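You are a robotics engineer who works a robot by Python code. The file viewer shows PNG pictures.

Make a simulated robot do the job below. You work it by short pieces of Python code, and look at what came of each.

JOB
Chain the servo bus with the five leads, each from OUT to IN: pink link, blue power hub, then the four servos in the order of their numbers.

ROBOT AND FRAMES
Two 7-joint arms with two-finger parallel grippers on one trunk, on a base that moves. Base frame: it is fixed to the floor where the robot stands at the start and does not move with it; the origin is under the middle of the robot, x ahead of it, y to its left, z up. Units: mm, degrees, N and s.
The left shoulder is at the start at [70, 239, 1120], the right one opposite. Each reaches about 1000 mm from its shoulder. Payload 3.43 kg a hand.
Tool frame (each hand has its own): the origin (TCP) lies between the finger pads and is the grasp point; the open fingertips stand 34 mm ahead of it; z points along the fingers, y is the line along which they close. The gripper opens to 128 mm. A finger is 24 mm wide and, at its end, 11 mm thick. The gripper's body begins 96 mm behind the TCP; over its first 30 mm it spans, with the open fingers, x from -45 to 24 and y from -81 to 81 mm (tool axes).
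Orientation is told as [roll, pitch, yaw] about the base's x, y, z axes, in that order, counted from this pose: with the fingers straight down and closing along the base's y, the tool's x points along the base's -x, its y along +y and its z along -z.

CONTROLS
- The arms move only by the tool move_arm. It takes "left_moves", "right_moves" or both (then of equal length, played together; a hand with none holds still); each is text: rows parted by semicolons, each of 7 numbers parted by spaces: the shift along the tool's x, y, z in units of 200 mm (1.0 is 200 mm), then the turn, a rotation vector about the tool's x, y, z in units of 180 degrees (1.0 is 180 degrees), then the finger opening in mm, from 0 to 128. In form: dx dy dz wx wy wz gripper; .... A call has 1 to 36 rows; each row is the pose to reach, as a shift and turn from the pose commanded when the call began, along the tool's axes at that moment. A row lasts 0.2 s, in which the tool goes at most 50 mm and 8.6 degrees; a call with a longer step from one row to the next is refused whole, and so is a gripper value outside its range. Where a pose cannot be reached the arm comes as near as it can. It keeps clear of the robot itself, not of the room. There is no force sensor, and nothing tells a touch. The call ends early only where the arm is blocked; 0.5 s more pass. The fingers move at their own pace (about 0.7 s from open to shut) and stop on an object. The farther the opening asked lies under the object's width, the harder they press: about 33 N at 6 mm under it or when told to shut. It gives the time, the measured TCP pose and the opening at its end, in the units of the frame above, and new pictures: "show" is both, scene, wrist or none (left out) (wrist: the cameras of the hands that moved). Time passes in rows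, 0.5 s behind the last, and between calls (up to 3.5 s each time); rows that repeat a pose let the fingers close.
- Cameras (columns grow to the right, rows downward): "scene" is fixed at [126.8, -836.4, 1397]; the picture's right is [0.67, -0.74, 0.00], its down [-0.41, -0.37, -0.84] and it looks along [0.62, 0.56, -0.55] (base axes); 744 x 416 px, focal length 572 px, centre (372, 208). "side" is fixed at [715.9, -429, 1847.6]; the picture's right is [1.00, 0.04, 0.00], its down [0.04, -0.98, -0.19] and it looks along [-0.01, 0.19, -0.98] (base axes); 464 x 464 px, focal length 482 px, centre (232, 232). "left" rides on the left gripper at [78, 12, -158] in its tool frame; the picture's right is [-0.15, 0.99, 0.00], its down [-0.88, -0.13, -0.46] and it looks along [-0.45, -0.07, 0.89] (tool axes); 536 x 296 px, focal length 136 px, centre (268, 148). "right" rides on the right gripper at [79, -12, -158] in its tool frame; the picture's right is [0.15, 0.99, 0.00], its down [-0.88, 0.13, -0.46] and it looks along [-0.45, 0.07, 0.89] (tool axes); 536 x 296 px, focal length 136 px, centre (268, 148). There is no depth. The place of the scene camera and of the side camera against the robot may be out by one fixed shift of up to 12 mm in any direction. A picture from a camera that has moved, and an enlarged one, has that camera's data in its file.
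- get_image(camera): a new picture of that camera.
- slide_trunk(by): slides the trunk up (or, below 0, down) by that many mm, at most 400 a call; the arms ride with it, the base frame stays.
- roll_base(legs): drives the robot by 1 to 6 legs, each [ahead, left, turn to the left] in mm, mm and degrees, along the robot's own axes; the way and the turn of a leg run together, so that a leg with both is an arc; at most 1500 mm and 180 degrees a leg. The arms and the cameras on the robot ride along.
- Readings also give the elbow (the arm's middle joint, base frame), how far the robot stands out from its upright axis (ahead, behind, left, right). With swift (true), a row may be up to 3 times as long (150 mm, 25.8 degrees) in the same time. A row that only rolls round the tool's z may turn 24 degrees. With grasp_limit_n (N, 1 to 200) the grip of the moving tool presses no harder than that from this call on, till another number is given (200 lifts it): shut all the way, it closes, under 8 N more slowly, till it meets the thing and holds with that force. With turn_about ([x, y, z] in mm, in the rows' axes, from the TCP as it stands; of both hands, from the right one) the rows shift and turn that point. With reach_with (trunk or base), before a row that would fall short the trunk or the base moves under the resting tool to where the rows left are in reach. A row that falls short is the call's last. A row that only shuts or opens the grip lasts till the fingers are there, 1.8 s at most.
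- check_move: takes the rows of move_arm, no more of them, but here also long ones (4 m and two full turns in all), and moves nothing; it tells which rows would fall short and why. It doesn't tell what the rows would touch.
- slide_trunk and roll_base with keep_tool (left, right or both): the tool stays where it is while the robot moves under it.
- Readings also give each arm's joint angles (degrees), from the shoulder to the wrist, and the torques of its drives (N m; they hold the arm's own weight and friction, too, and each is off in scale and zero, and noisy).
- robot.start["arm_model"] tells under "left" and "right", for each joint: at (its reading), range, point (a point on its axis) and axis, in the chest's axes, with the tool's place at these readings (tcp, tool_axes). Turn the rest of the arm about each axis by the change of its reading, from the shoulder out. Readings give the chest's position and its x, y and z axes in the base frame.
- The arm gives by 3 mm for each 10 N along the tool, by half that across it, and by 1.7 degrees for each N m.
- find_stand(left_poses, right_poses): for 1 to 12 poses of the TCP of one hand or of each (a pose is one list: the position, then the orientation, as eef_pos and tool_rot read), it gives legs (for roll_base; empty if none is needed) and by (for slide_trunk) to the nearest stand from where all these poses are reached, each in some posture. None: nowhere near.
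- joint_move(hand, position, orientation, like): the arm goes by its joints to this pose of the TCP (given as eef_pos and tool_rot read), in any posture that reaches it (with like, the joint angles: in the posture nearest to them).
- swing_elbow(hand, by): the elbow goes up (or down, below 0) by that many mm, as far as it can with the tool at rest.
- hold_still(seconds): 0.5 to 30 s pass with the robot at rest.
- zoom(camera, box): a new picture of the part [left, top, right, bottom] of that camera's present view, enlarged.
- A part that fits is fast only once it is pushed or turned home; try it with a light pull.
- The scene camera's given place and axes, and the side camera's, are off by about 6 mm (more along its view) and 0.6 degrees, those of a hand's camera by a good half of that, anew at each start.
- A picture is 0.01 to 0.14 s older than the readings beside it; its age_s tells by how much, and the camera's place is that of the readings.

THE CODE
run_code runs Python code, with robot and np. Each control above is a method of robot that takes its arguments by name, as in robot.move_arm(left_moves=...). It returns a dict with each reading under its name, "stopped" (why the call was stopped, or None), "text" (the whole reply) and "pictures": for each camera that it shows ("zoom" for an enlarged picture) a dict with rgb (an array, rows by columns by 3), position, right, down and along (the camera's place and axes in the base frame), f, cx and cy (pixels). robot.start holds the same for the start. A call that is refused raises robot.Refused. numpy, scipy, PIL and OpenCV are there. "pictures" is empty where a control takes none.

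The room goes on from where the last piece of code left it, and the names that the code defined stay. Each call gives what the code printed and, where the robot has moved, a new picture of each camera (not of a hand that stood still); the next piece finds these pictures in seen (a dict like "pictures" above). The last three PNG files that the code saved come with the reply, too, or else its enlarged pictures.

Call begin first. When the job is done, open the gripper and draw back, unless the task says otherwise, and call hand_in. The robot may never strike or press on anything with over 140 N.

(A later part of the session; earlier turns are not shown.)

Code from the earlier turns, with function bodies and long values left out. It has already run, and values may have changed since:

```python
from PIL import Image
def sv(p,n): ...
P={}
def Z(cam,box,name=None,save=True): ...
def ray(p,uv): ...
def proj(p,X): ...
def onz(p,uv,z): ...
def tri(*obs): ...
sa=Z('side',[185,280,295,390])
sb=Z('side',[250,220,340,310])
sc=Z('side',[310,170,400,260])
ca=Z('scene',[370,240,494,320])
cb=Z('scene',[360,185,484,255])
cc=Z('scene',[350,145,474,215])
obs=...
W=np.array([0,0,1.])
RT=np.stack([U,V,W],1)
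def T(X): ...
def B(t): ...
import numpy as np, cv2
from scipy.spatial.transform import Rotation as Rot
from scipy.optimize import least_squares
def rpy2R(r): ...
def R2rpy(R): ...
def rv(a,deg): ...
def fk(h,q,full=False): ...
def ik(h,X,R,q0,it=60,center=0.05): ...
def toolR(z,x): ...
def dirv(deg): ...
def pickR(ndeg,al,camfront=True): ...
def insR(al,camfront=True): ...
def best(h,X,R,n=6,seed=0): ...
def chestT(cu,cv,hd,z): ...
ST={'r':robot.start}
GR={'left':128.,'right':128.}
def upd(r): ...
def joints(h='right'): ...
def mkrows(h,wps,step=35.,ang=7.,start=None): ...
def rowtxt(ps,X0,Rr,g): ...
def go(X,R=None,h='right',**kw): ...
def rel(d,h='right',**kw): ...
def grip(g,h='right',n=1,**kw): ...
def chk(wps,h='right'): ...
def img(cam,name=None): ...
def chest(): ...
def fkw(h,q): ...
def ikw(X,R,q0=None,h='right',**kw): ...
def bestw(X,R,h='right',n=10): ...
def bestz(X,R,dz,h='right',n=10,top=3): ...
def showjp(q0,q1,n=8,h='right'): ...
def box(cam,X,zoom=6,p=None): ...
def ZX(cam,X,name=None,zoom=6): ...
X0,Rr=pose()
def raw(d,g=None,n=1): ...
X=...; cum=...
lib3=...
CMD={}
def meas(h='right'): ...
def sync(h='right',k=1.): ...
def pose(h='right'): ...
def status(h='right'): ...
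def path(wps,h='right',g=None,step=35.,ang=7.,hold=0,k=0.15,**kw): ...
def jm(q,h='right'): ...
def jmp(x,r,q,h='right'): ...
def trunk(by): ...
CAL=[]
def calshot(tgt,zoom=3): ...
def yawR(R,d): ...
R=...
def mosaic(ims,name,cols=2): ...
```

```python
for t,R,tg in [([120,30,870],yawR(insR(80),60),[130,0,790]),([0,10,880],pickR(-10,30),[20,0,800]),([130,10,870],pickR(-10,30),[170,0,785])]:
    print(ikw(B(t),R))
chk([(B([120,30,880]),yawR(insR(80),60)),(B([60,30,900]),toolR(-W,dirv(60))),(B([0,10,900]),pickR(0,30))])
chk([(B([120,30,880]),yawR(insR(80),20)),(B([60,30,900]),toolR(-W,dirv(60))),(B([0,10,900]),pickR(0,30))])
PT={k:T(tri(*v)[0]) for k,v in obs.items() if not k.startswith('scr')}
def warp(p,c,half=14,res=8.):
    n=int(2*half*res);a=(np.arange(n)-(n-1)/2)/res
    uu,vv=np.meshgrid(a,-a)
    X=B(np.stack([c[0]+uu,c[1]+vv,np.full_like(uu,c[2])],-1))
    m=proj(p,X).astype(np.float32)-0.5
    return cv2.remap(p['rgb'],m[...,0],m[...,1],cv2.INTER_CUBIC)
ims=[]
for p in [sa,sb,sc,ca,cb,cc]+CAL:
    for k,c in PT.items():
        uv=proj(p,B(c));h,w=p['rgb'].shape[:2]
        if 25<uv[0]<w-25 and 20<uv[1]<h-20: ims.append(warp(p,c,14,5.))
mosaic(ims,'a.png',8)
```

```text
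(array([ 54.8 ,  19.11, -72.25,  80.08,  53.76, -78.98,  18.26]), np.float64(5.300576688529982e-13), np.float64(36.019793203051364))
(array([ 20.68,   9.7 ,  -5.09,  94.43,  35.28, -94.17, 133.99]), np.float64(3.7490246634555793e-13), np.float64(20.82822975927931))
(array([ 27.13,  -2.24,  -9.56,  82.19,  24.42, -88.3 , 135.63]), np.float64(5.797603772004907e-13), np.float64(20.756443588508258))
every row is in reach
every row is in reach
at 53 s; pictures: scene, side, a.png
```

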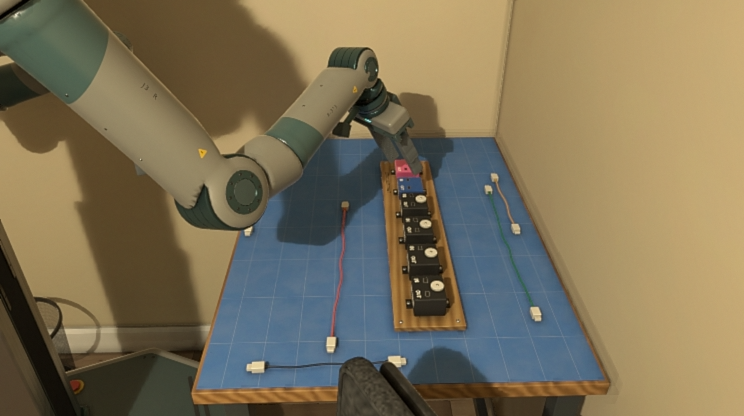

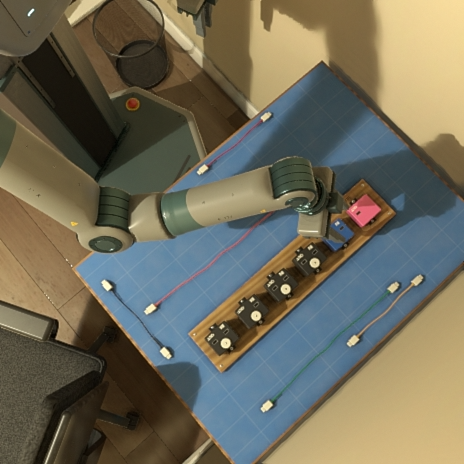

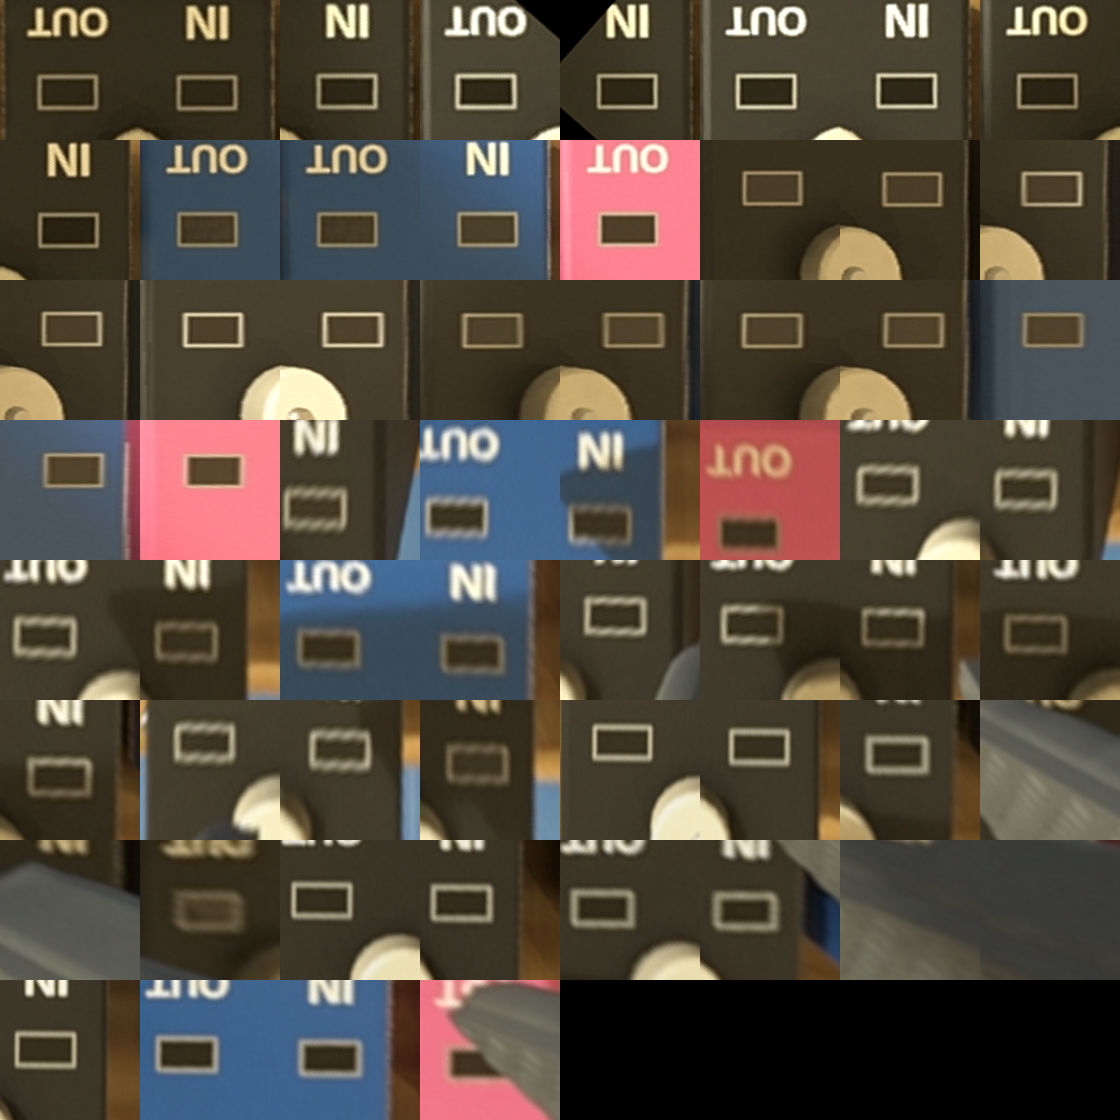

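```python
go(B([120,30,880]),yawR(insR(80),20));calshot(B([130,0,790]),3)
go(B([60,10,900]),toolR(-W,dirv(60)));calshot(B([70,0,795]),3)
go(B([-60,0,890]),pickR(10,25));status();calshot(B([-20,0,800]),2.5)
go(B([90,0,880]),pickR(0,30));status();calshot(B([150,0,785]),3)
def porttpl(res=8.):
    n1,n2=int(13.5*res),int(8.5*res);x=(np.arange(n1)-(n1-1)/2)/res;y=(np.arange(n2)-(n2-1)/2)/res
    xx,yy=np.meshgrid(x,y);d=np.maximum(np.abs(xx)-5.75,np.abs(yy)-3.15)
    return (np.exp(-(d/0.45)**2)+0.25*(d>0)).astype(np.float32)
TPL=porttpl()
def findport(p,c,half=17):
    w=cv2.cvtColor(warp(p,c,half,8.),cv2.COLOR_RGB2GRAY).astype(np.float32)
    m=cv2.matchTemplate(w,TPL,cv2.TM_CCOEFF_NORMED);_,s,_,(x,y)=cv2.minMaxLoc(m)
    if 0<x<m.shape[1]-1 and 0<y<m.shape[0]-1:
        dx=0.5*(m[y,x-1]-m[y,x+1])/(m[y,x-1]-2*m[y,x]+m[y,x+1]);dy=0.5*(m[y-1,x]-m[y+1,x])/(m[y-1,x]-2*m[y,x]+m[y+1,x])
    else: dx=dy=0
    du=(x+dx-(m.shape[1]-1)/2)/8;dv=-(y+dy-(m.shape[0]-1)/2)/8
    return proj(p,B([c[0]+du,c[1]+dv,c[2]])),s,(du,dv)
OBS=[]
for nm,p in [('side',sa),('side',sb),('side',sc),('scene',ca),('scene',cb),('scene',cc)]+[(i,p) for i,p in enumerate(CAL)]:
    s_=''
    for k,c in PT.items():
        uv=proj(p,B(c));h,w=p['rgb'].shape[:2]
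        if 25<uv[0]<w-25 and 20<uv[1]<h-20:
            uv,s,d=findport(p,c);s_+=' %s %.2f(%.1f,%.1f)'%(k,s,*d)
            if s>0.68: OBS.append((nm,p,k,uv))
    print(nm,s_)
mosaic([p['rgb'] for p in CAL[-4:]],'a.png')
```

```text
r t 59.4 T [-59.98   0.1  890.03] err [0.13 0.56 0.17] [ 0.09 -0.07  0.  ] z [ 0.42  0.07 -0.91] g 59.8 q [  27.   -1.   16.   90.   19. -115.   96.] elb [-184.  299.  990.]
r t 60.9 T [ 90.13  -0.34 879.68] err [ 0.73 -1.9  -1.78] [0.22 0.34 0.18] z [ 0.5   0.   -0.87] g 59.8 q [  29.  -11.   10.   82.   14. -100.  110.] elb [-110.  320. 1005.]
side  D_out 0.91(-0.4,-4.5) D_in 0.91(-0.6,-4.6) C_in 0.92(-0.6,-4.3) B_out 0.94(-0.8,-4.3)
side  C_in 0.92(-0.6,-4.3) B_out 0.94(-0.7,-4.3) B_in 0.94(-0.7,-4.2) A_out 0.93(-0.5,-4.3) A_in 0.94(-0.3,-4.1) H_out 0.96(-0.5,-3.9)
side  H_out 0.95(-0.5,-3.9) H_in 0.96(-0.5,-3.9) L_out 0.87(-0.4,-3.9)
scene  D_out 0.73(0.5,4.3) D_in 0.74(0.5,4.1) C_in 0.81(0.4,4.2)
scene  C_in 0.79(0.4,4.2) B_out 0.82(0.7,4.0) B_in 0.86(0.6,4.0) A_out 0.74(0.5,3.8) A_in 0.72(0.8,3.9)
scene  A_out 0.78(0.5,3.8) A_in 0.75(0.8,3.9) H_out 0.93(0.7,4.0) H_in 0.92(0.7,3.9) L_out 0.85(0.8,3.8)
0  A_in 0.83(-7.0,-3.7) H_out 0.85(-6.6,-5.4) H_in 0.76(-6.0,-6.9) L_out 0.73(-4.2,-8.8)
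1  B_out 0.79(-4.4,1.0) B_in 0.81(-4.8,0.1) A_out 0.82(-5.0,-1.4) A_in 0.82(-4.7,-2.3) H_out 0.86(-4.3,-3.7) H_in 0.85(-3.5,-4.8)
2  C_in 0.84(-2.9,2.8) B_out 0.76(-3.5,1.1) B_in 0.77(-3.4,0.4) A_out 0.86(-2.8,-0.8) A_in 0.78(-2.1,-1.5)
3  D_out 0.70(-1.1,5.4) D_in 0.72(-2.0,4.0) C_in 0.75(-2.5,1.2)
4  D_out 0.81(-1.5,5.5) D_in 0.83(-2.1,4.5) C_in 0.82(-2.5,3.0) B_out 0.30(-0.9,10.4) B_in 0.38(-8.3,1.6) A_out 0.65(-0.3,-0.2)
5  B_out 0.87(-5.6,1.9) B_in 0.87(-5.7,1.4) A_out 0.84(-5.5,0.3) A_in 0.81(-4.9,-0.3) H_out 0.30(-2.7,11.6) H_in 0.32(5.4,-10.5)
6  A_in 0.92(-4.9,0.0) H_out 0.91(-4.6,-0.9) H_in 0.88(-4.0,-1.7) L_out 0.65(-2.8,-2.8)
7  B_in 0.87(-6.2,4.0) A_out 0.87(-6.2,3.0) A_in 0.81(-6.0,2.5) H_out 0.84(-6.0,1.7) H_in 0.83(-5.6,1.1) L_out 0.32(9.0,12.5)
8  C_in 0.82(-1.8,5.6) B_out 0.43(-2.7,4.5) B_in 0.28(-7.6,5.2) A_out 0.85(-3.1,3.2) A_in 0.86(-2.9,2.9) H_out 0.86(-3.0,2.2) H_in 0.86(-2.7,1.6) L_out 0.78(-2.0,0.7)
9  C_in 0.79(1.9,4.0) B_out 0.80(1.6,3.3) B_in 0.72(1.8,2.9) A_out 0.82(2.2,2.1)
10  A_in 0.87(0.7,0.9) H_out 0.85(1.0,0.5) H_in 0.76(1.5,0.2) L_out 0.73(2.6,-0.4)
at 61 s; pictures: scene, right, side, a.png
```

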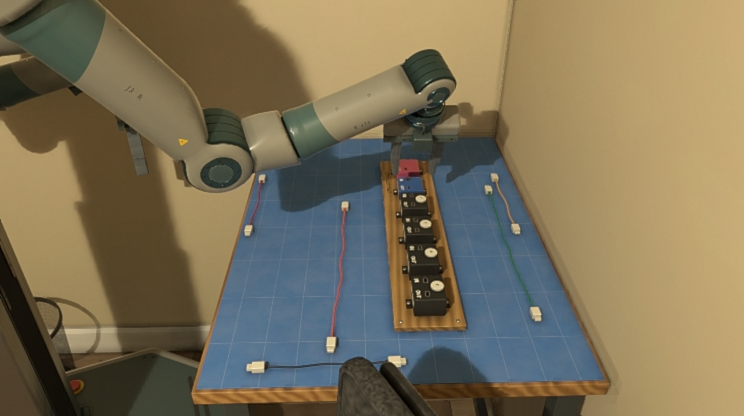

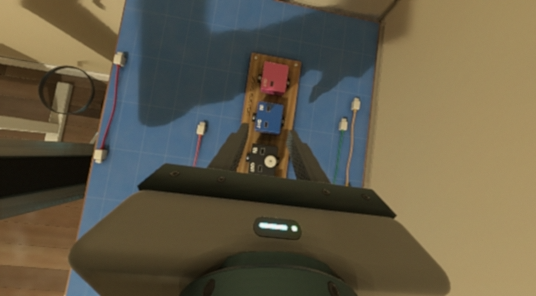

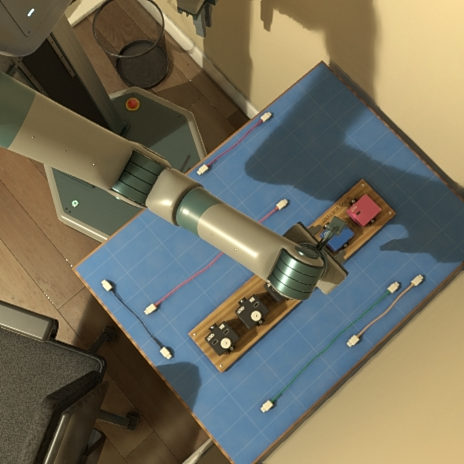

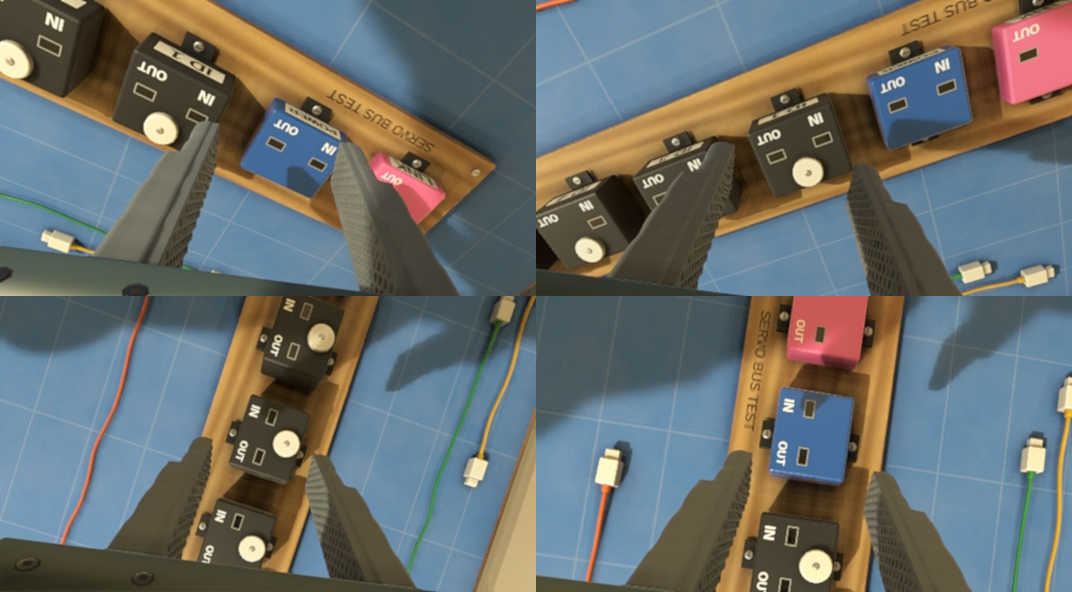

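```python
def camR(p): 
    M=np.stack([p['right'],p['down'],p['along']],1);u_,_,v_=np.linalg.svd(M);return u_@v_
Rm0=Rot.from_matrix([p['tool'][1].T@camR(p) for p in CAL]).mean().as_matrix()
tm0=np.mean([p['tool'][1].T@(p['position']-p['tool'][0]) for p in CAL],0);print(tm0,Rm0)
tm0=np.array([78.7,-11.9,-158.])
def mkcam(p,pos,Rc):
    q=dict(p);q['position']=pos;q['right'],q['down'],q['along']=Rc.T;return q
def RV(d): return Rot.from_rotvec(np.radians(d)).as_matrix()
keys=list(PT);nv=len(CAL)
def toolest(p):
    X,R=p['tool'];Xm,Rm=p['meas'];Xc=p['position']-R@tm0
    Rr_=Rot.from_matrix([R,Rm]).mean().as_matrix()
    return 0.5*X+0.25*Xm+0.25*Xc,Rr_
def unpack(x):
    us=x[:10];v0,sl,zs,zh,zl=x[10:15]
    ports={k:np.array([us[i],v0+sl*us[i]/100,zl if k[0]=='L' else zh if k[0]=='H' else zs]) for i,k in enumerate(keys)}
    return ports,x[15:21],{'side':x[21:27],'scene':x[27:33]},x[33:39].reshape(2,3),x[39:].reshape(-1,6)
def handcam(p,m,tool=None,d=np.zeros(6)):
    X,R=tool if tool is not None else toolest(p);X=X+d[:3];R=RV(d[3:])@R
    return mkcam(p,X+R@(tm0+m[:3]),R@Rm0@RV(m[3:]))
def fixcam(p,d): return mkcam(p,p['position']+d[:3],RV(d[3:])@camR(p))
def res(x):
    ports,m,fx,scr,dv=unpack(x);r=[]
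    cams={}
    for nm,p,k,uv in OBS:
        if id(p) not in cams: cams[id(p)]=fixcam(p,fx[nm]) if isinstance(nm,str) else handcam(p,m,None,dv[nm])
        r.append((proj(cams[id(p)],B(ports[k]))-uv)/0.35)
    for i,k in enumerate(['scr1','scr2']):
        for (p,uv),nm in zip(obs[k],['side','scene']): r.append((proj(fixcam(p,fx[nm]),scr[i])-uv)/1.5)
    r.append(m/np.array([3,3,3,.35,.35,.35]))
    for k in fx: r.append(fx[k]/np.array([7,7,7,.5,.5,.5]))
    r.append((dv/np.array([.7,.7,.7,.13,.13,.13])).ravel())
    return np.concatenate(r)
x0=np.r_[[PT[k][0] for k in keys],0,0,800,783,778,np.zeros(18),tri(*obs['scr1'])[0],tri(*obs['scr2'])[0],np.zeros(6*nv)]
sol=least_squares(res,x0,loss='soft_l1',f_scale=2)
PORT,MNT,FX,scr,dv=unpack(sol.x)
print(np.sqrt(np.mean(sol.fun[:2*len(OBS)]**2))*0.35)
for k in PORT: print(k,PORT[k])
print(MNT,FX,T(scr));print(dv)
cov=np.linalg.inv(sol.jac.T@sol.jac);print(np.sqrt(np.diag(cov))[:33])
```

```text
[  77.41  -10.66 -158.23] [[ 0.14 -0.88 -0.45]
 [ 0.99  0.13  0.07]
 [ 0.   -0.46  0.89]]
0.04697730734788639
D_out [-206.06    3.24  805.71]
D_in [-174.09    3.13  805.71]
C_in [-89.09   2.81 805.71]
B_out [-36.02   2.62 805.71]
B_in [ -4.04   2.5  805.71]
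A_out [ 48.98   2.31 805.71]
A_in [ 81.01   2.19 805.71]
H_out [134.04   2.   791.69]
H_in [166.04   1.88 791.69]
L_out [219.06   1.69 787.71]
[-2.95  0.78 -3.2  -0.21  0.07 -0.44] {'side': array([-0.92,  3.32, -7.57,  0.07,  0.29, -0.3 ]), 'scene': array([-2.12, -1.27, -1.99,  0.27, -0.2 , -0.22])} [[279.3   42.85 770.62]
 [278.91 -45.25 770.53]]
[[-0.18  0.15  0.03 -0.03  0.05  0.03]
 [ 0.1  -0.28  0.9   0.02 -0.07 -0.08]
 [-0.01 -0.86  0.28 -0.01 -0.02 -0.08]
 [-0.1  -0.01 -0.09  0.    0.01 -0.01]
 [-0.1   0.23 -0.42  0.    0.02  0.02]
 [-0.35  0.41  0.02  0.01  0.02  0.03]
 [-0.44 -0.28 -0.31 -0.01  0.02 -0.01]
 [ 0.56 -0.07 -0.09  0.   -0.03  0.  ]
 [ 0.62  0.29  0.15  0.02 -0.02  0.13]
 [-0.07 -0.01 -0.01  0.    0.   -0.01]
 [ 0.05  0.31 -0.25 -0.    0.02  0.03]]
[0.69 0.66 0.58 0.56 0.55 0.55 0.56 0.6  0.64 0.73 0.44 0.2  0.89 0.9
 0.92 0.83 0.74 1.04 0.18 0.13 0.11 4.39 4.38 2.38 0.24 0.24 0.12 2.77
 2.72 4.09 0.23 0.23 0.12]
at 61 s; pictures: none, as the robot has not moved
```

```python
PW={k:B(v) for k,v in PORT.items()}
d=PW['L_out']-PW['D_out'];th=np.arctan2(d[1],d[0]);O=PW['B_in']*[1,1,0]
U=np.array([np.cos(th),np.sin(th),0]);V=np.array([-np.sin(th),np.cos(th),0]);RT=np.stack([U,V,W],1)
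PORT={k:T(v) for k,v in PW.items()};print(np.degrees(th),O,PORT)
def cal(p,cam):
    if cam=='right':
        X,R=pose();Xm,Rm=meas()
        q=handcam(p,MNT,(0.5*X+0.25*Xm+0.25*(p['position']-R@tm0),Rot.from_matrix([R,Rm]).mean().as_matrix()))
        q['tl']=(0.5*X+0.25*Xm+0.25*(p['position']-R@tm0),Rot.from_matrix([R,Rm]).mean().as_matrix())
    else: q=fixcam(p,FX[cam])
    q['cam']=cam;return q
FULL={c:fixcam(robot.start['pictures'][c],FX[c]) for c in ('side','scene')}
def fullcam(cam):
    if cam!='right': return FULL[cam]
    return handcam(dict(f=136.,cx=268.,cy=148.,rgb=np.zeros((296,536,3))),MNT,pose())
def shot(cam,X,name=None,zoom=6):
    p=cal(Z(cam,box(cam,X,zoom,fullcam(cam))),cam)
    if name: P[name]=p;sv(p,name+'.png')
    return p
def crop(p,X,half=60,scale=4):
    c=proj(p,X);M=np.array([[scale,0,-(c[0]-half)*scale+ (scale-1)/2],[0,scale,-(c[1]-half)*scale+(scale-1)/2]],float)
    q=dict(p);q['rgb']=cv2.warpAffine(p['rgb'],M,(2*half*scale,2*half*scale),flags=cv2.INTER_CUBIC)
    q['f']=p['f']*scale;q['cx']=(p['cx']-(c[0]-half))*scale;q['cy']=(p['cy']-(c[1]-half))*scale
    return q
Xb=B([-305,245,766])
a=crop(shot('side',Xb),Xb,70,4);b=crop(shot('scene',Xb),Xb,90,4);sv(a,'a.png');sv(b,'b.png');P['a']=a;P['b']=b
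```

```text
43.527630017377426 [ 821.65 -317.58    0.  ] {'D_out': array([-202.02,    0.  ,  805.71]), 'D_in': array([-170.05,   -0.  ,  805.71]), 'C_in': array([-85.05,  -0.  , 805.71]), 'B_out': array([-31.98,  -0.  , 805.71]), 'B_in': array([  0.  ,   0.  , 805.71]), 'A_out': array([ 53.02,  -0.  , 805.71]), 'A_in': array([ 85.05,  -0.  , 805.71]), 'H_out': array([138.08,  -0.  , 791.69]), 'H_in': array([170.08,  -0.  , 791.69]), 'L_out': array([223.1 ,  -0.  , 787.71])}
at 61 s; pictures: a.png, b.png
```

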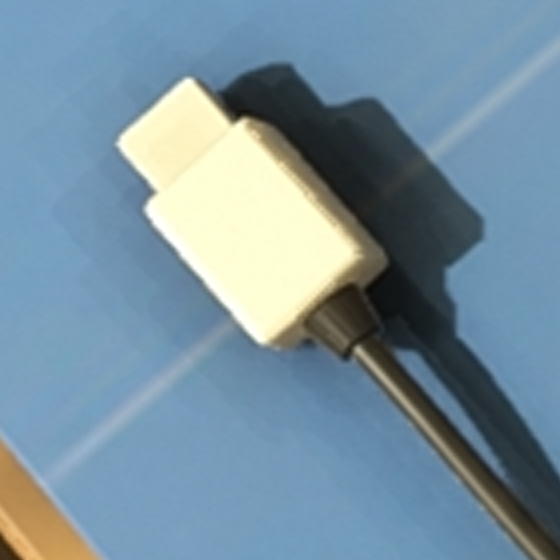

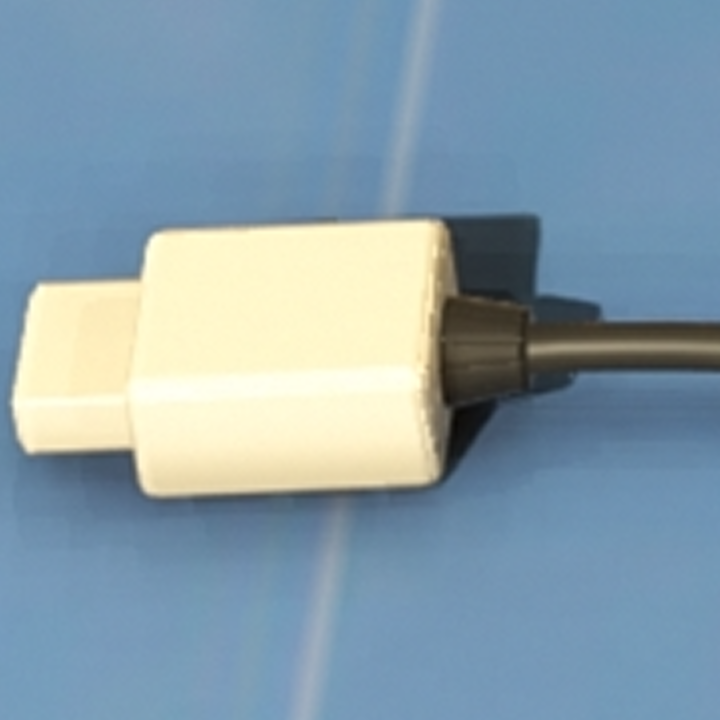

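```python
for nm,u1,u2 in [('ff',(243,113),(150,228)),('fb',(366,255),(447,216)),('nb',(268,350),(427,373)),('nf',(143,207),(128,383)),('nose f',(190,74),(33,283)),('nose n',(115,145),(10,403))]:
    X,e=tri((a,u1),(b,u2));print(nm,T(X),e)
def planeview(p,c,half=(60,60),res=4.):
    a1=(np.arange(int(2*half[0]*res))-half[0]*res+.5)/res;a2=(np.arange(int(2*half[1]*res))-half[1]*res+.5)/res
    uu,vv=np.meshgrid(a1,-a2)
    m=proj(p,B(np.stack([c[0]+uu,c[1]+vv,np.full_like(uu,c[2])],-1))).astype(np.float32)-0.5
    return cv2.remap(p['rgb'],m[...,0],m[...,1],cv2.INTER_CUBIC)
def hp(i):
    g=cv2.cvtColor(i,cv2.COLOR_RGB2GRAY).astype(np.float32);g=np.log(g+5);return np.clip(cv2.GaussianBlur(g,(0,0),1.5)-cv2.GaussianBlur(g,(0,0),6),-.05,.05)
for c in ([-240,220],[-240,-120],[-150,-110],[-200,110]):
    p1=shot('side',B(c+[760]));p2=shot('scene',B(c+[760]));sc_=[]
    for z in np.arange(750,768,0.5):
        i1=hp(planeview(p1,c+[z],(45,45)));i2=hp(planeview(p2,c+[z],(45,45)))
        m=cv2.matchTemplate(i1,i2[12:-12,:],cv2.TM_CCOEFF_NORMED)[:,0];sc_.append((m.max(),z,(m.argmax()-12)/4))
    print(c,max(sc_))
mosaic([planeview(p1,c+[759]),planeview(p2,c+[759])],'a.png')
```

```text
ff [-297.4   258.42  769.37] [0.25 0.25]
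fb [-297.05  240.62  769.41] [0.1 0.1]
nb [-309.37  239.95  769.65] [0.13 0.13]
nf [-309.79  257.72  769.9 ] [0.14 0.14]
nose f [-299.2   265.3   766.82] [0.15 0.15]
nose n [-308.59  264.95  767.  ] [0.09 0.09]
[-240, 220] (np.float32(0.97344553), np.float64(759.5), np.float64(-0.25))
[-240, -120] (np.float32(0.9407265), np.float64(759.5), np.float64(0.25))
[-150, -110] (np.float32(0.9202966), np.float64(759.5), np.float64(0.25))
[-200, 110] (np.float32(0.8997869), np.float64(760.0), np.float64(0.0))
at 61 s; pictures: a.png
```

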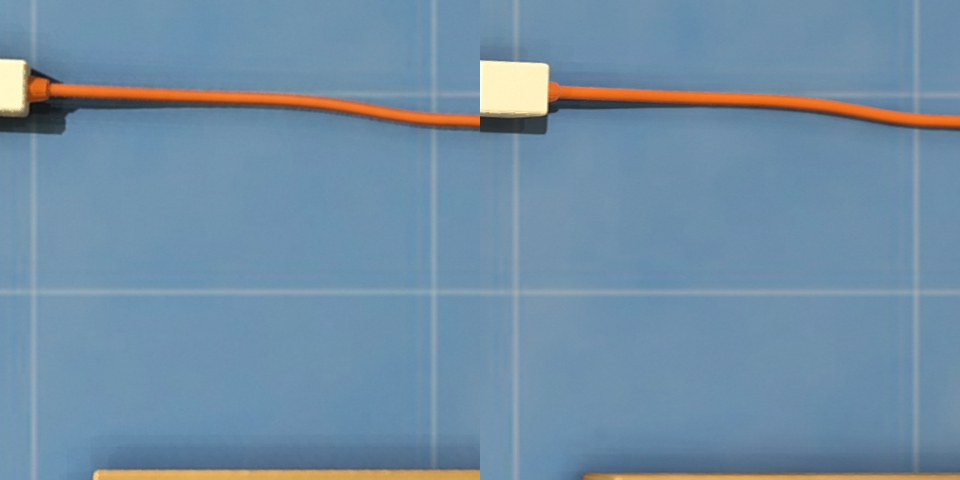

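```python
lib4=r'''
ZT=759.7
# plug frame: origin at centre of body's front face; e0 = nose direction, e1 = width, e2 = thickness
DIM=dict(L=18.,Wd=13.,H=10.,l=7.,w=10.,h=5.)
def plugboxes(D=None):
    D=D or DIM
    return [(np.array([-D['L']/2,0,0]),np.array([D['L'],D['Wd'],D['H']])/2,0.8),(np.array([D['l']/2-1,0,0]),np.array([D['l']+2,D['w'],D['h']])/2,0.6)]
def fingerboxes(tool,g):
    X,R=tool;o=[]
    for s in (1,-1):
        o.append((X+R@[0,s*(g/2+5.5),34-65],R,np.array([12.3,5.8,65.3])))
        o.append((X+R@[0,s*(g/2+8),-50],R,np.array([12.3,8.,46])))
    o.append((X+R@[-10,0,-130],R,np.array([35,82,34.])))
    return o
def hits(o,Pts,c,R,hs,eps=0.0):
    a=(o-c)@R;d=(Pts-c)@R-a;d=np.where(np.abs(d)<1e-9,1e-9,d)
    t1=(-hs-a)/d;t2=(hs-a)/d;tn=np.minimum(t1,t2).max(1);tf=np.maximum(t1,t2).min(1)
    return (tn<tf)&(tn<1-eps)&(tf>0)
def silpts(p,X,R,D=None,sp=0.7):
    o=(p['position']-X)@R;out=[];bx=plugboxes(D)
    for bi,(c,hs,r) in enumerate(bx):
        hi=hs-r
        for ax in range(3):
            a1,a2=[a for a in range(3) if a!=ax]
            for s1 in (1,-1):
                for s2 in (1,-1):
                    e=c.copy();e[a1]+=s1*hi[a1];e[a2]+=s2*hi[a2]
                    f1=s1*(o[a1]-e[a1])>0;f2=s2*(o[a2]-e[a2])>0
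                    if f1==f2: continue
                    n=max(3,int(2*hi[ax]/sp));t=np.linspace(-hi[ax]+.3,hi[ax]-.3,n)
                    ea=np.eye(3)[ax];nn=np.cross(ea,o-e);nn/=np.linalg.norm(nn)
                    if nn[a1]*s1+nn[a2]*s2<0: nn=-nn
                    pts=e+t[:,None]*ea+nn*r
                    c2,h2,_=bx[1-bi]
                    keep=~hits(o,o+(pts+nn*.4-o)*3,c2,np.eye(3),h2)
                    keep&=~hits(o,o+(pts-o)*3,np.array([-DIM['L']-6,0,0]),np.eye(3),np.array([6,3,3.]))
                    for q in pts[keep]: out.append(np.r_[q,nn,bi])
    return np.array(out).reshape(-1,7)
def white(p):
    if 'wh' not in p or p['wh'].shape!=p['rgb'].shape[:2]:
        i=p['rgb'].astype(np.float32);p['wh']=cv2.GaussianBlur(np.minimum(i[...,0],i[...,1]),(0,0),0.8)
    return p['wh']
def edgeobs(p,X,R,srch,D=None,minG=6):
    S=silpts(p,X,R,D)
    Pw=X+S[:,:3]@R.T;keep=np.ones(len(S),bool)
    for c,Rb,hs in p.get('occ',[]): keep&=~hits(p['position'],Pw,c,Rb,hs)
    if p.get('zmin') is not None: keep&=Pw[:,2]>p['zmin']
    S=S[keep];Pw=Pw[keep]
    if len(S)==0: return S,np.zeros((0,2)),np.zeros((0,2)),np.zeros(0),1
    uv=proj(p,Pw);n2=proj(p,Pw+S[:,3:6]@R.T*0.1)-uv;sc=np.linalg.norm(n2,axis=1).mean()/0.1;n2/=np.linalg.norm(n2,axis=1)[:,None]
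    ts=np.arange(-srch*sc-1,srch*sc+1.01,0.25);m=(uv[:,None]+ts[None,:,None]*n2[:,None]-0.5).astype(np.float32)
    pr=cv2.remap(white(p),m[...,0],m[...,1],cv2.INTER_CUBIC)
    g=(pr[:,:-8]-pr[:,8:])/2;tt=ts[4:-4]
    j=(g*(1-0.3*(tt/(srch*sc))**2)).argmax(1);gm=g[np.arange(len(j)),j];ok=(gm>minG)&(j>0)&(j<len(tt)-1)
    return S[ok],(uv+tt[j][:,None]*n2)[ok],n2[ok],np.minimum(gm[ok]/25,1),sc
def fitplug(views,X,R,sig=(5,5,5,20,20,20),srch=(2.5,1.5,1,.7,.7),flat=False,verb=True):
    X0,R0_=X.copy(),R.copy();sig=np.array(sig,float);x=np.zeros(6)
    def ps(x): return X0+R0_@x[:3],R0_@RV(x[3:])
    for s in srch:
        X,R=ps(x);E=[(p,)+edgeobs(p,X,R,s) for p in views]
        def f(x):
            X,R=ps(x);r=[x/sig]
            if flat: r.append(np.array([(X[2]-ZT-5)/0.7,R[2,0]/0.015,R[2,1]/0.015]))
            for p,S,uv,n2,w,sc in E:
                if len(S): r.append(((proj(p,X+S[:,:3]@R.T)-uv)*n2).sum(1)/sc*w/max(0.25,s/3))
            return np.concatenate(r)
        so=least_squares(f,x,loss='cauchy',f_scale=1.0);x=so.x
    X,R=ps(x)
    if verb:
        t=''
        for p,S,uv,n2,w,sc in E:
            if len(S): e=((proj(p,X+S[:,:3]@R.T)-uv)*n2).sum(1)/sc;t+=' %s:%d/%.2f/%.2f'%(p.get('cam'),len(S),np.median(np.abs(e)),np.median(e))
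        print('plug',T(X),'n',np.round(R[:,0]@RT,3),'w',np.round(R[:,1]@RT,3),t)
    return X,R
def overlay(p,X,R,half=None,extra=(),size=420):
    c=X-R[:,0]*5;sc=p['f']/((c-p['position'])@p['along']);half=int((half or 20)*sc);k=max(1,int(round(size/2/half)))
    q=crop(p,c,half,k);im=q['rgb'].copy();S=silpts(p,X,R);Pw=X+S[:,:3]@R.T
    keep=np.ones(len(S),bool)
    for c,Rb,hs in p.get('occ',[]): keep&=~hits(p['position'],Pw,c,Rb,hs)
    for uv,kk in zip(proj(q,Pw),keep): cv2.circle(im,(int(uv[0]*8-4),int(uv[1]*8-4)),10,(255,0,0) if kk else (255,200,0),-1,cv2.LINE_AA,3)
    for poly in extra:
        cv2.polylines(im,[(proj(q,np.array(poly))*8-4).astype(np.int32)],False,(0,255,0),1,cv2.LINE_AA,3)
    return cv2.resize(im,(size,size),interpolation=cv2.INTER_AREA if im.shape[0]>size else cv2.INTER_CUBIC)
def flatR(nd): n=dirv(nd);return np.stack([n,np.cross(W,n),W],1)
def portpoly(k):
    c=PORT[k];return [B(c+[a*5.5,b*2.9,0]) for a,b in [(1,1),(1,-1),(-1,-1),(-1,1),(1,1)]]
def fingerpolys(tool,g):
    X,R=tool
    return [[X+R@[x,s*g/2,z] for x,z in [(12,0),(12,34),(-12,34),(-12,0)]] for s in (1,-1)]
'''
open('lib4.py','w').write(lib4);exec(lib4)
vs=[shot('side',Xb),shot('scene',Xb)]
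X,R=fitplug(vs,B([-303.6,258,764.7]),flatR(92))
ims=[overlay(p,X,R) for p in vs]
Xp=B([235,308,765]);vs=[shot('side',Xp),shot('scene',Xp)]
ims+=[crop(p,Xp,70,3)['rgb'] for p in vs]
mosaic(ims,'a.png')
```

```text
plug [-304.38  258.09  765.4 ] n [-0.03  1.    0.  ] w [-0.98 -0.03  0.18]  side:105/0.12/0.02 scene:98/0.03/-0.00
at 61 s; pictures: a.png
```

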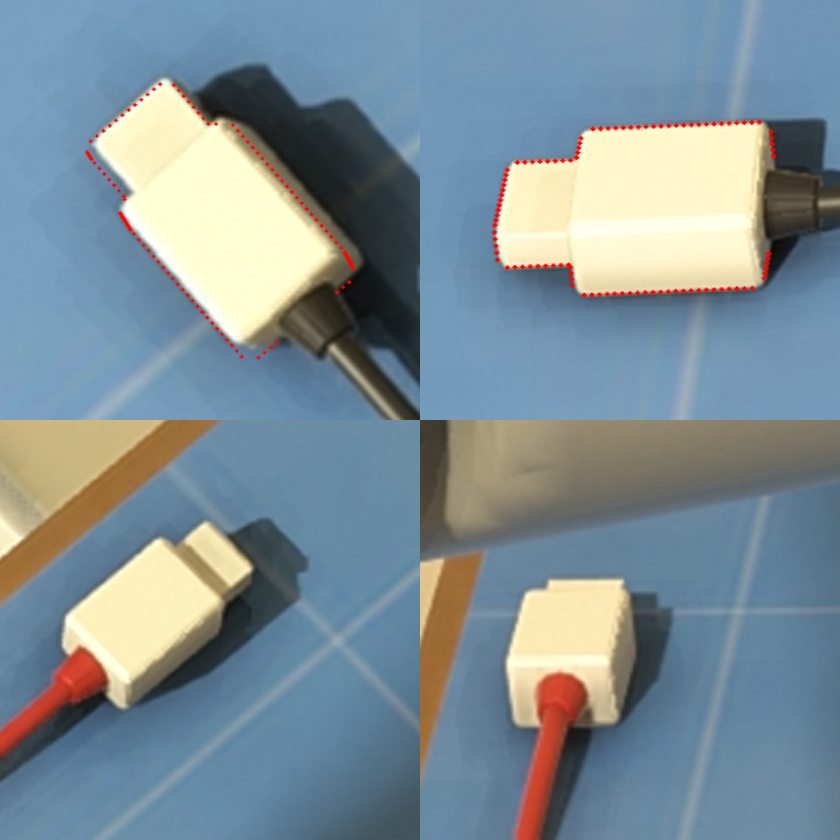

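```python
lib5=r'''
def white(p):
    mode=p.get('mode','mat')
    if p.get('whm')!=(mode,p['rgb'].shape):
        i=p['rgb'].astype(np.float32)
        if mode=='mat': w=0.35*np.minimum(i[...,0],i[...,1])+np.clip(200*(i[...,0]-i[...,2])/(i[...,0]+i[...,2]+20),-60,20)
        elif mode=='log': w=100*np.log(np.minimum(i[...,0],i[...,1])+20)
        else: w=i.min(2)*0.5+0.5*i[...,1]
        p['wh']=cv2.GaussianBlur(w.astype(np.float32),(0,0),0.8);p['whm']=(mode,p['rgb'].shape)
    return p['wh']
def blob(p,Xg,rad=30):
    """white plug on the mat near Xg (table coords) -> front-face centre guess, axis angle"""
    res=4.;im=planeview(p,[Xg[0],Xg[1],ZT+7],(rad,rad),res).astype(np.float32)
    m=((im[...,0]>im[...,2]*1.03)&(im[...,1]>0.8*im[...,0])&(im[...,1]<1.08*im[...,0])&(im[...,2]>0.55*im[...,0])&(im[...,1]>85)).astype(np.uint8)
    m=cv2.morphologyEx(m,cv2.MORPH_OPEN,np.ones((9,9),np.uint8))
    n,lab,st,ce=cv2.connectedComponentsWithStats(m)
    c=[i for i in range(1,n) if 2000<st[i,4]<12000];i=min(c,key=lambda i:np.linalg.norm(ce[i]-rad*res))
    y,x=np.nonzero(lab==i);pt=np.stack([x/res-rad,rad-y/res],1);mu=pt.mean(0);w,v=np.linalg.eigh(np.cov(pt.T));a=v[:,1]
    return np.array([Xg[0]+mu[0],Xg[1]+mu[1]]),np.degrees(np.arctan2(a[1],a[0]))
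def findflat(vs,Xg,nd,k=0):
    c,a=blob(vs[k],Xg)
    if np.cos(np.radians(a-nd))<0: a+=180
    return fitplug(vs,B([c[0],c[1],ZT+5])+dirv(a)*6.5,flatR(a),sig=(5,5,3,15,15,20),flat=True,srch=(3,2,1.5,1,.7,.7))
'''
open('lib5.py','w').write(lib5);exec(lib5)
Xr,Rr_=findflat(vs,[235,308],0)
ims=[overlay(p,Xr,Rr_) for p in vs];mosaic(ims,'a.png')
def graspose(X,R,al,back=12.,h=1.2,lift=0.):
    """tool pose whose lower fingertip corner is `back` behind the plug's front face and h above its underside"""
    n=R[:,0];up=R[:,2];a=np.radians(al)
    z=n*np.sin(a)-up*np.cos(a);x=n*np.cos(a)+up*np.sin(a);Rt=toolR(z,x)
    corner=X-n*back+up*(h-5+lift)
    return corner+12*x-34*z,Rt
Xg,Rg=graspose(Xr,Rr_,60,lift=40);print(T(Xg));q,e,mg=ikw(Xg,Rg);print(q,e,mg,T(fkw('right',q)[2][3]))
bestw(Xg,Rg)
chk([(B([150,200,900]),pickR(0,45)),(Xg,Rg)])
```

```text
plug [237.95 314.53 764.6 ] n [ 1.   -0.   -0.01] w [ 0.    1.   -0.01]  side:107/0.10/-0.09 scene:97/0.07/-0.02
[203.17 314.97 828.56]
[ -7.35  -0.27 -27.67 104.83  39.69 -55.27 127.69] 5.42200434482154e-13 22.728626769153763 [-255.93  536.17  931.53]
   mg 39 [  46.   24. -107.  105.  -18.  -29. -112.] elb [-288.  188. 1073.]
   mg 26 [ -5.   3. -32. 105.  40. -52. 132.] elb [-272.  515.  931.]
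   mg 23 [  -1.    9.  -39.  105. -141.   47.  -39.] elb [-298.  474.  933.]
   mg 8 [  51.   22. -114.  105.  156.   31.   80.] elb [-268.  169. 1094.]
every row is in reach
at 61 s; pictures: scene, side, a.png
```

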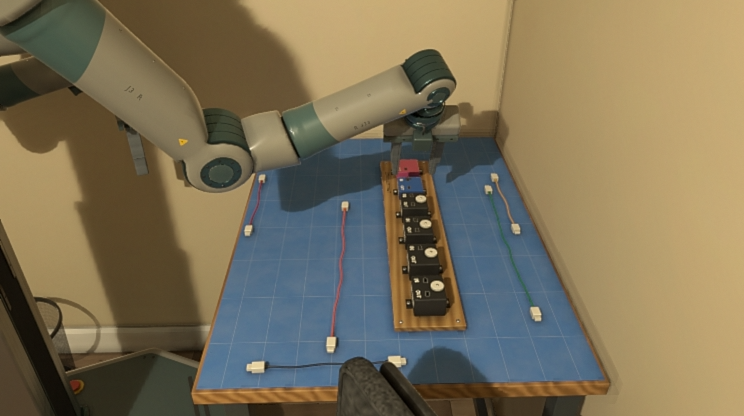

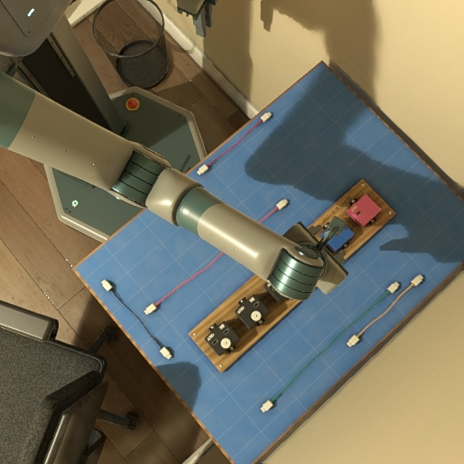

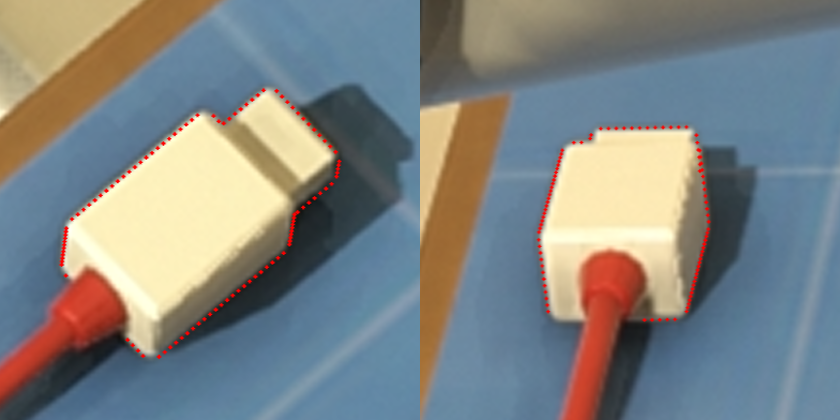

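```python
path([(B([150,200,900]),pickR(0,45)),(Xg+[0,0,30],Rg)],g=30);go(Xg,Rg,step=15);status()
def tool_now():
    X,R=pose();Xm,Rm=meas();return 0.6*X+0.4*Xm,Rot.from_matrix([R,Rm]).mean().as_matrix()
def look(X,cams=('right','side','scene'),mode='mat',zoom=6):
    vs=[]
    for c in cams:
        p=shot(c,X,zoom=zoom);p['mode']=mode
        p['tl']=p.get('tl',tool_now());p['g']=ST['r']['right_gripper_width'];p['occ']=fingerboxes(p['tl'],p['g']);vs.append(p)
    return vs
vs=look(Xr)
X1,R1=fitplug(vs[:1],Xr,Rr_,flat=True,srch=(3,2,1.5,1,.7,.7))
def drawf(p,extra=()):
    im=p['rgb'].copy()
    for poly in fingerpolys(p['tl'],p['g'])+list(extra): cv2.polylines(im,[(proj(p,np.array(poly))*8-4).astype(np.int32)],False,(0,255,0),1,cv2.LINE_AA,3)
    return im
X,R=pose();vt=look(X+R[:,2]*28)
mosaic([drawf(p) for p in vt]+[overlay(vs[0],X1,R1)],'a.png')
```

```text
r t 64.9 T [203.08 315.07 828.2 ] err [-0.52  0.61 -2.  ] [-0.07  0.   -0.06] z [ 0.86 -0.   -0.51] g 29.7 q [-11.  -8. -20. 105.  39. -61. 119.] elb [-218.  572.  936.]
plug [233.5  314.87 771.12] n [ 1.    0.01 -0.04] w [-0.01  1.    0.04]  right:103/0.04/-0.03
at 65 s; pictures: scene, right, side, a.png
```

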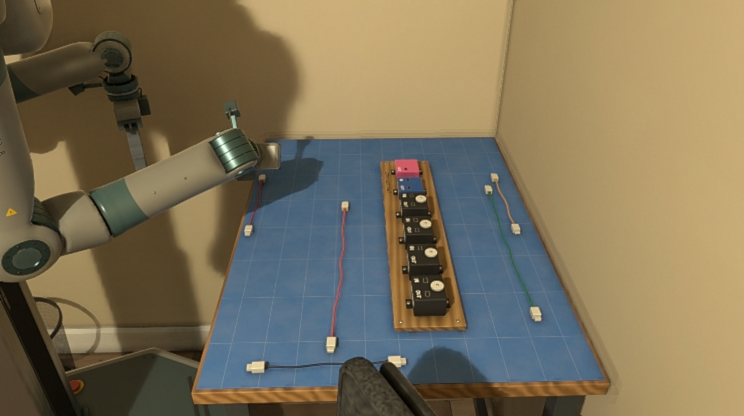

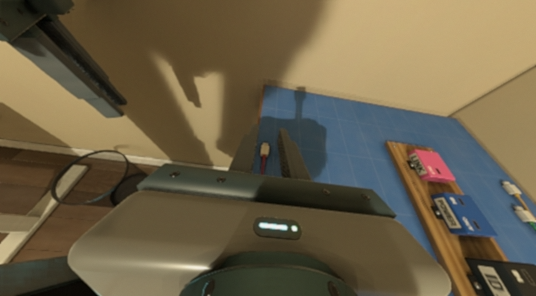

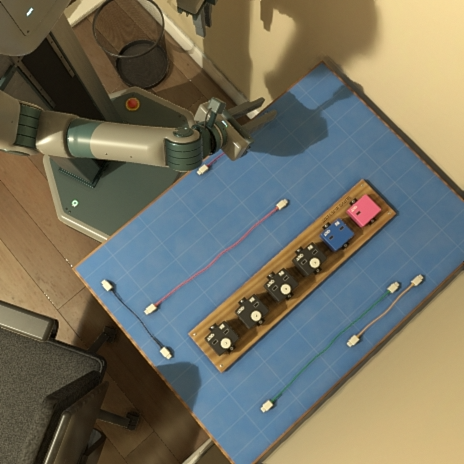

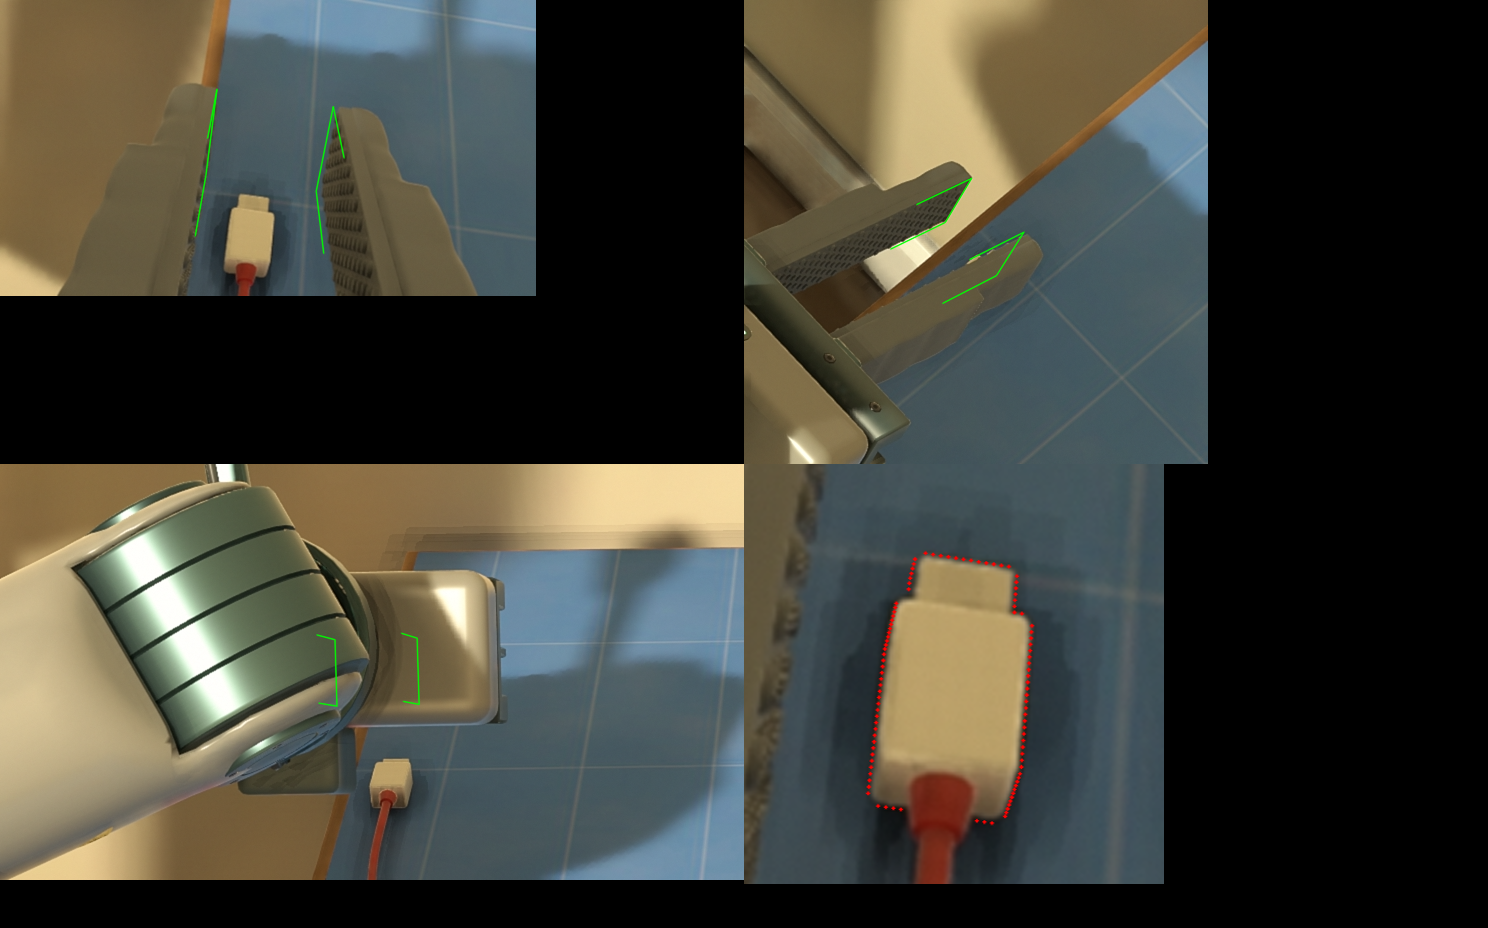

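```python
s=open('lib4.py').read()
s=s.replace("r.append(((proj(p,X+S[:,:3]@R.T)-uv)*n2).sum(1)/sc*w/max(0.25,s/3))","e=((proj(p,X+S[:,:3]@R.T)-uv)*n2).sum(1)/sc/max(0.25,s/3);r.append(0.5*w*np.sign(e)*np.sqrt(np.log1p(e*e)))").replace("least_squares(f,x,loss='cauchy',f_scale=1.0)","least_squares(f,x,max_nfev=30)").replace("(X[2]-ZT-5)/0.7","(X[2]-ZT-5)/0.3")
open('lib4.py','w').write(s);exec(s);exec(lib5)
X1,R1=fitplug(vs[:1],Xr,Rr_,flat=True,srch=(3,2,1.5,1,.7,.7))
Xg,Rg=graspose(Xr,flatR(0),60,back=12.3,lift=0.3)
go(Xg+[0,0,6],Rg,step=12);status()
vs=look(Xr)
X1,R1=fitplug(vs[:1],Xr,Rr_,flat=True,srch=(3,2,1.5,1,.7,.7))
mosaic([drawf(p) for p in vs]+[overlay(vs[0],X1,R1)],'a.png')
```

```text
plug [237.69 314.38 764.77] n [1.   0.02 0.  ] w [-0.02  1.    0.01]  right:103/0.14/-0.14
r t 66.0 T [202.67 314.61 794.7 ] err [2.59 0.44 1.2 ] [ 0.08 -0.   -0.13] z [ 0.87 -0.   -0.5 ] g 29.7 q [-10.  -7. -20.  99.  42. -57. 114.] elb [-222.  567.  937.]
plug [236.86 315.29 764.79] n [ 1.    0.01 -0.  ] w [-0.01  1.    0.01]  right:102/0.18/-0.18
at 66 s; pictures: scene, right, side, a.png
```

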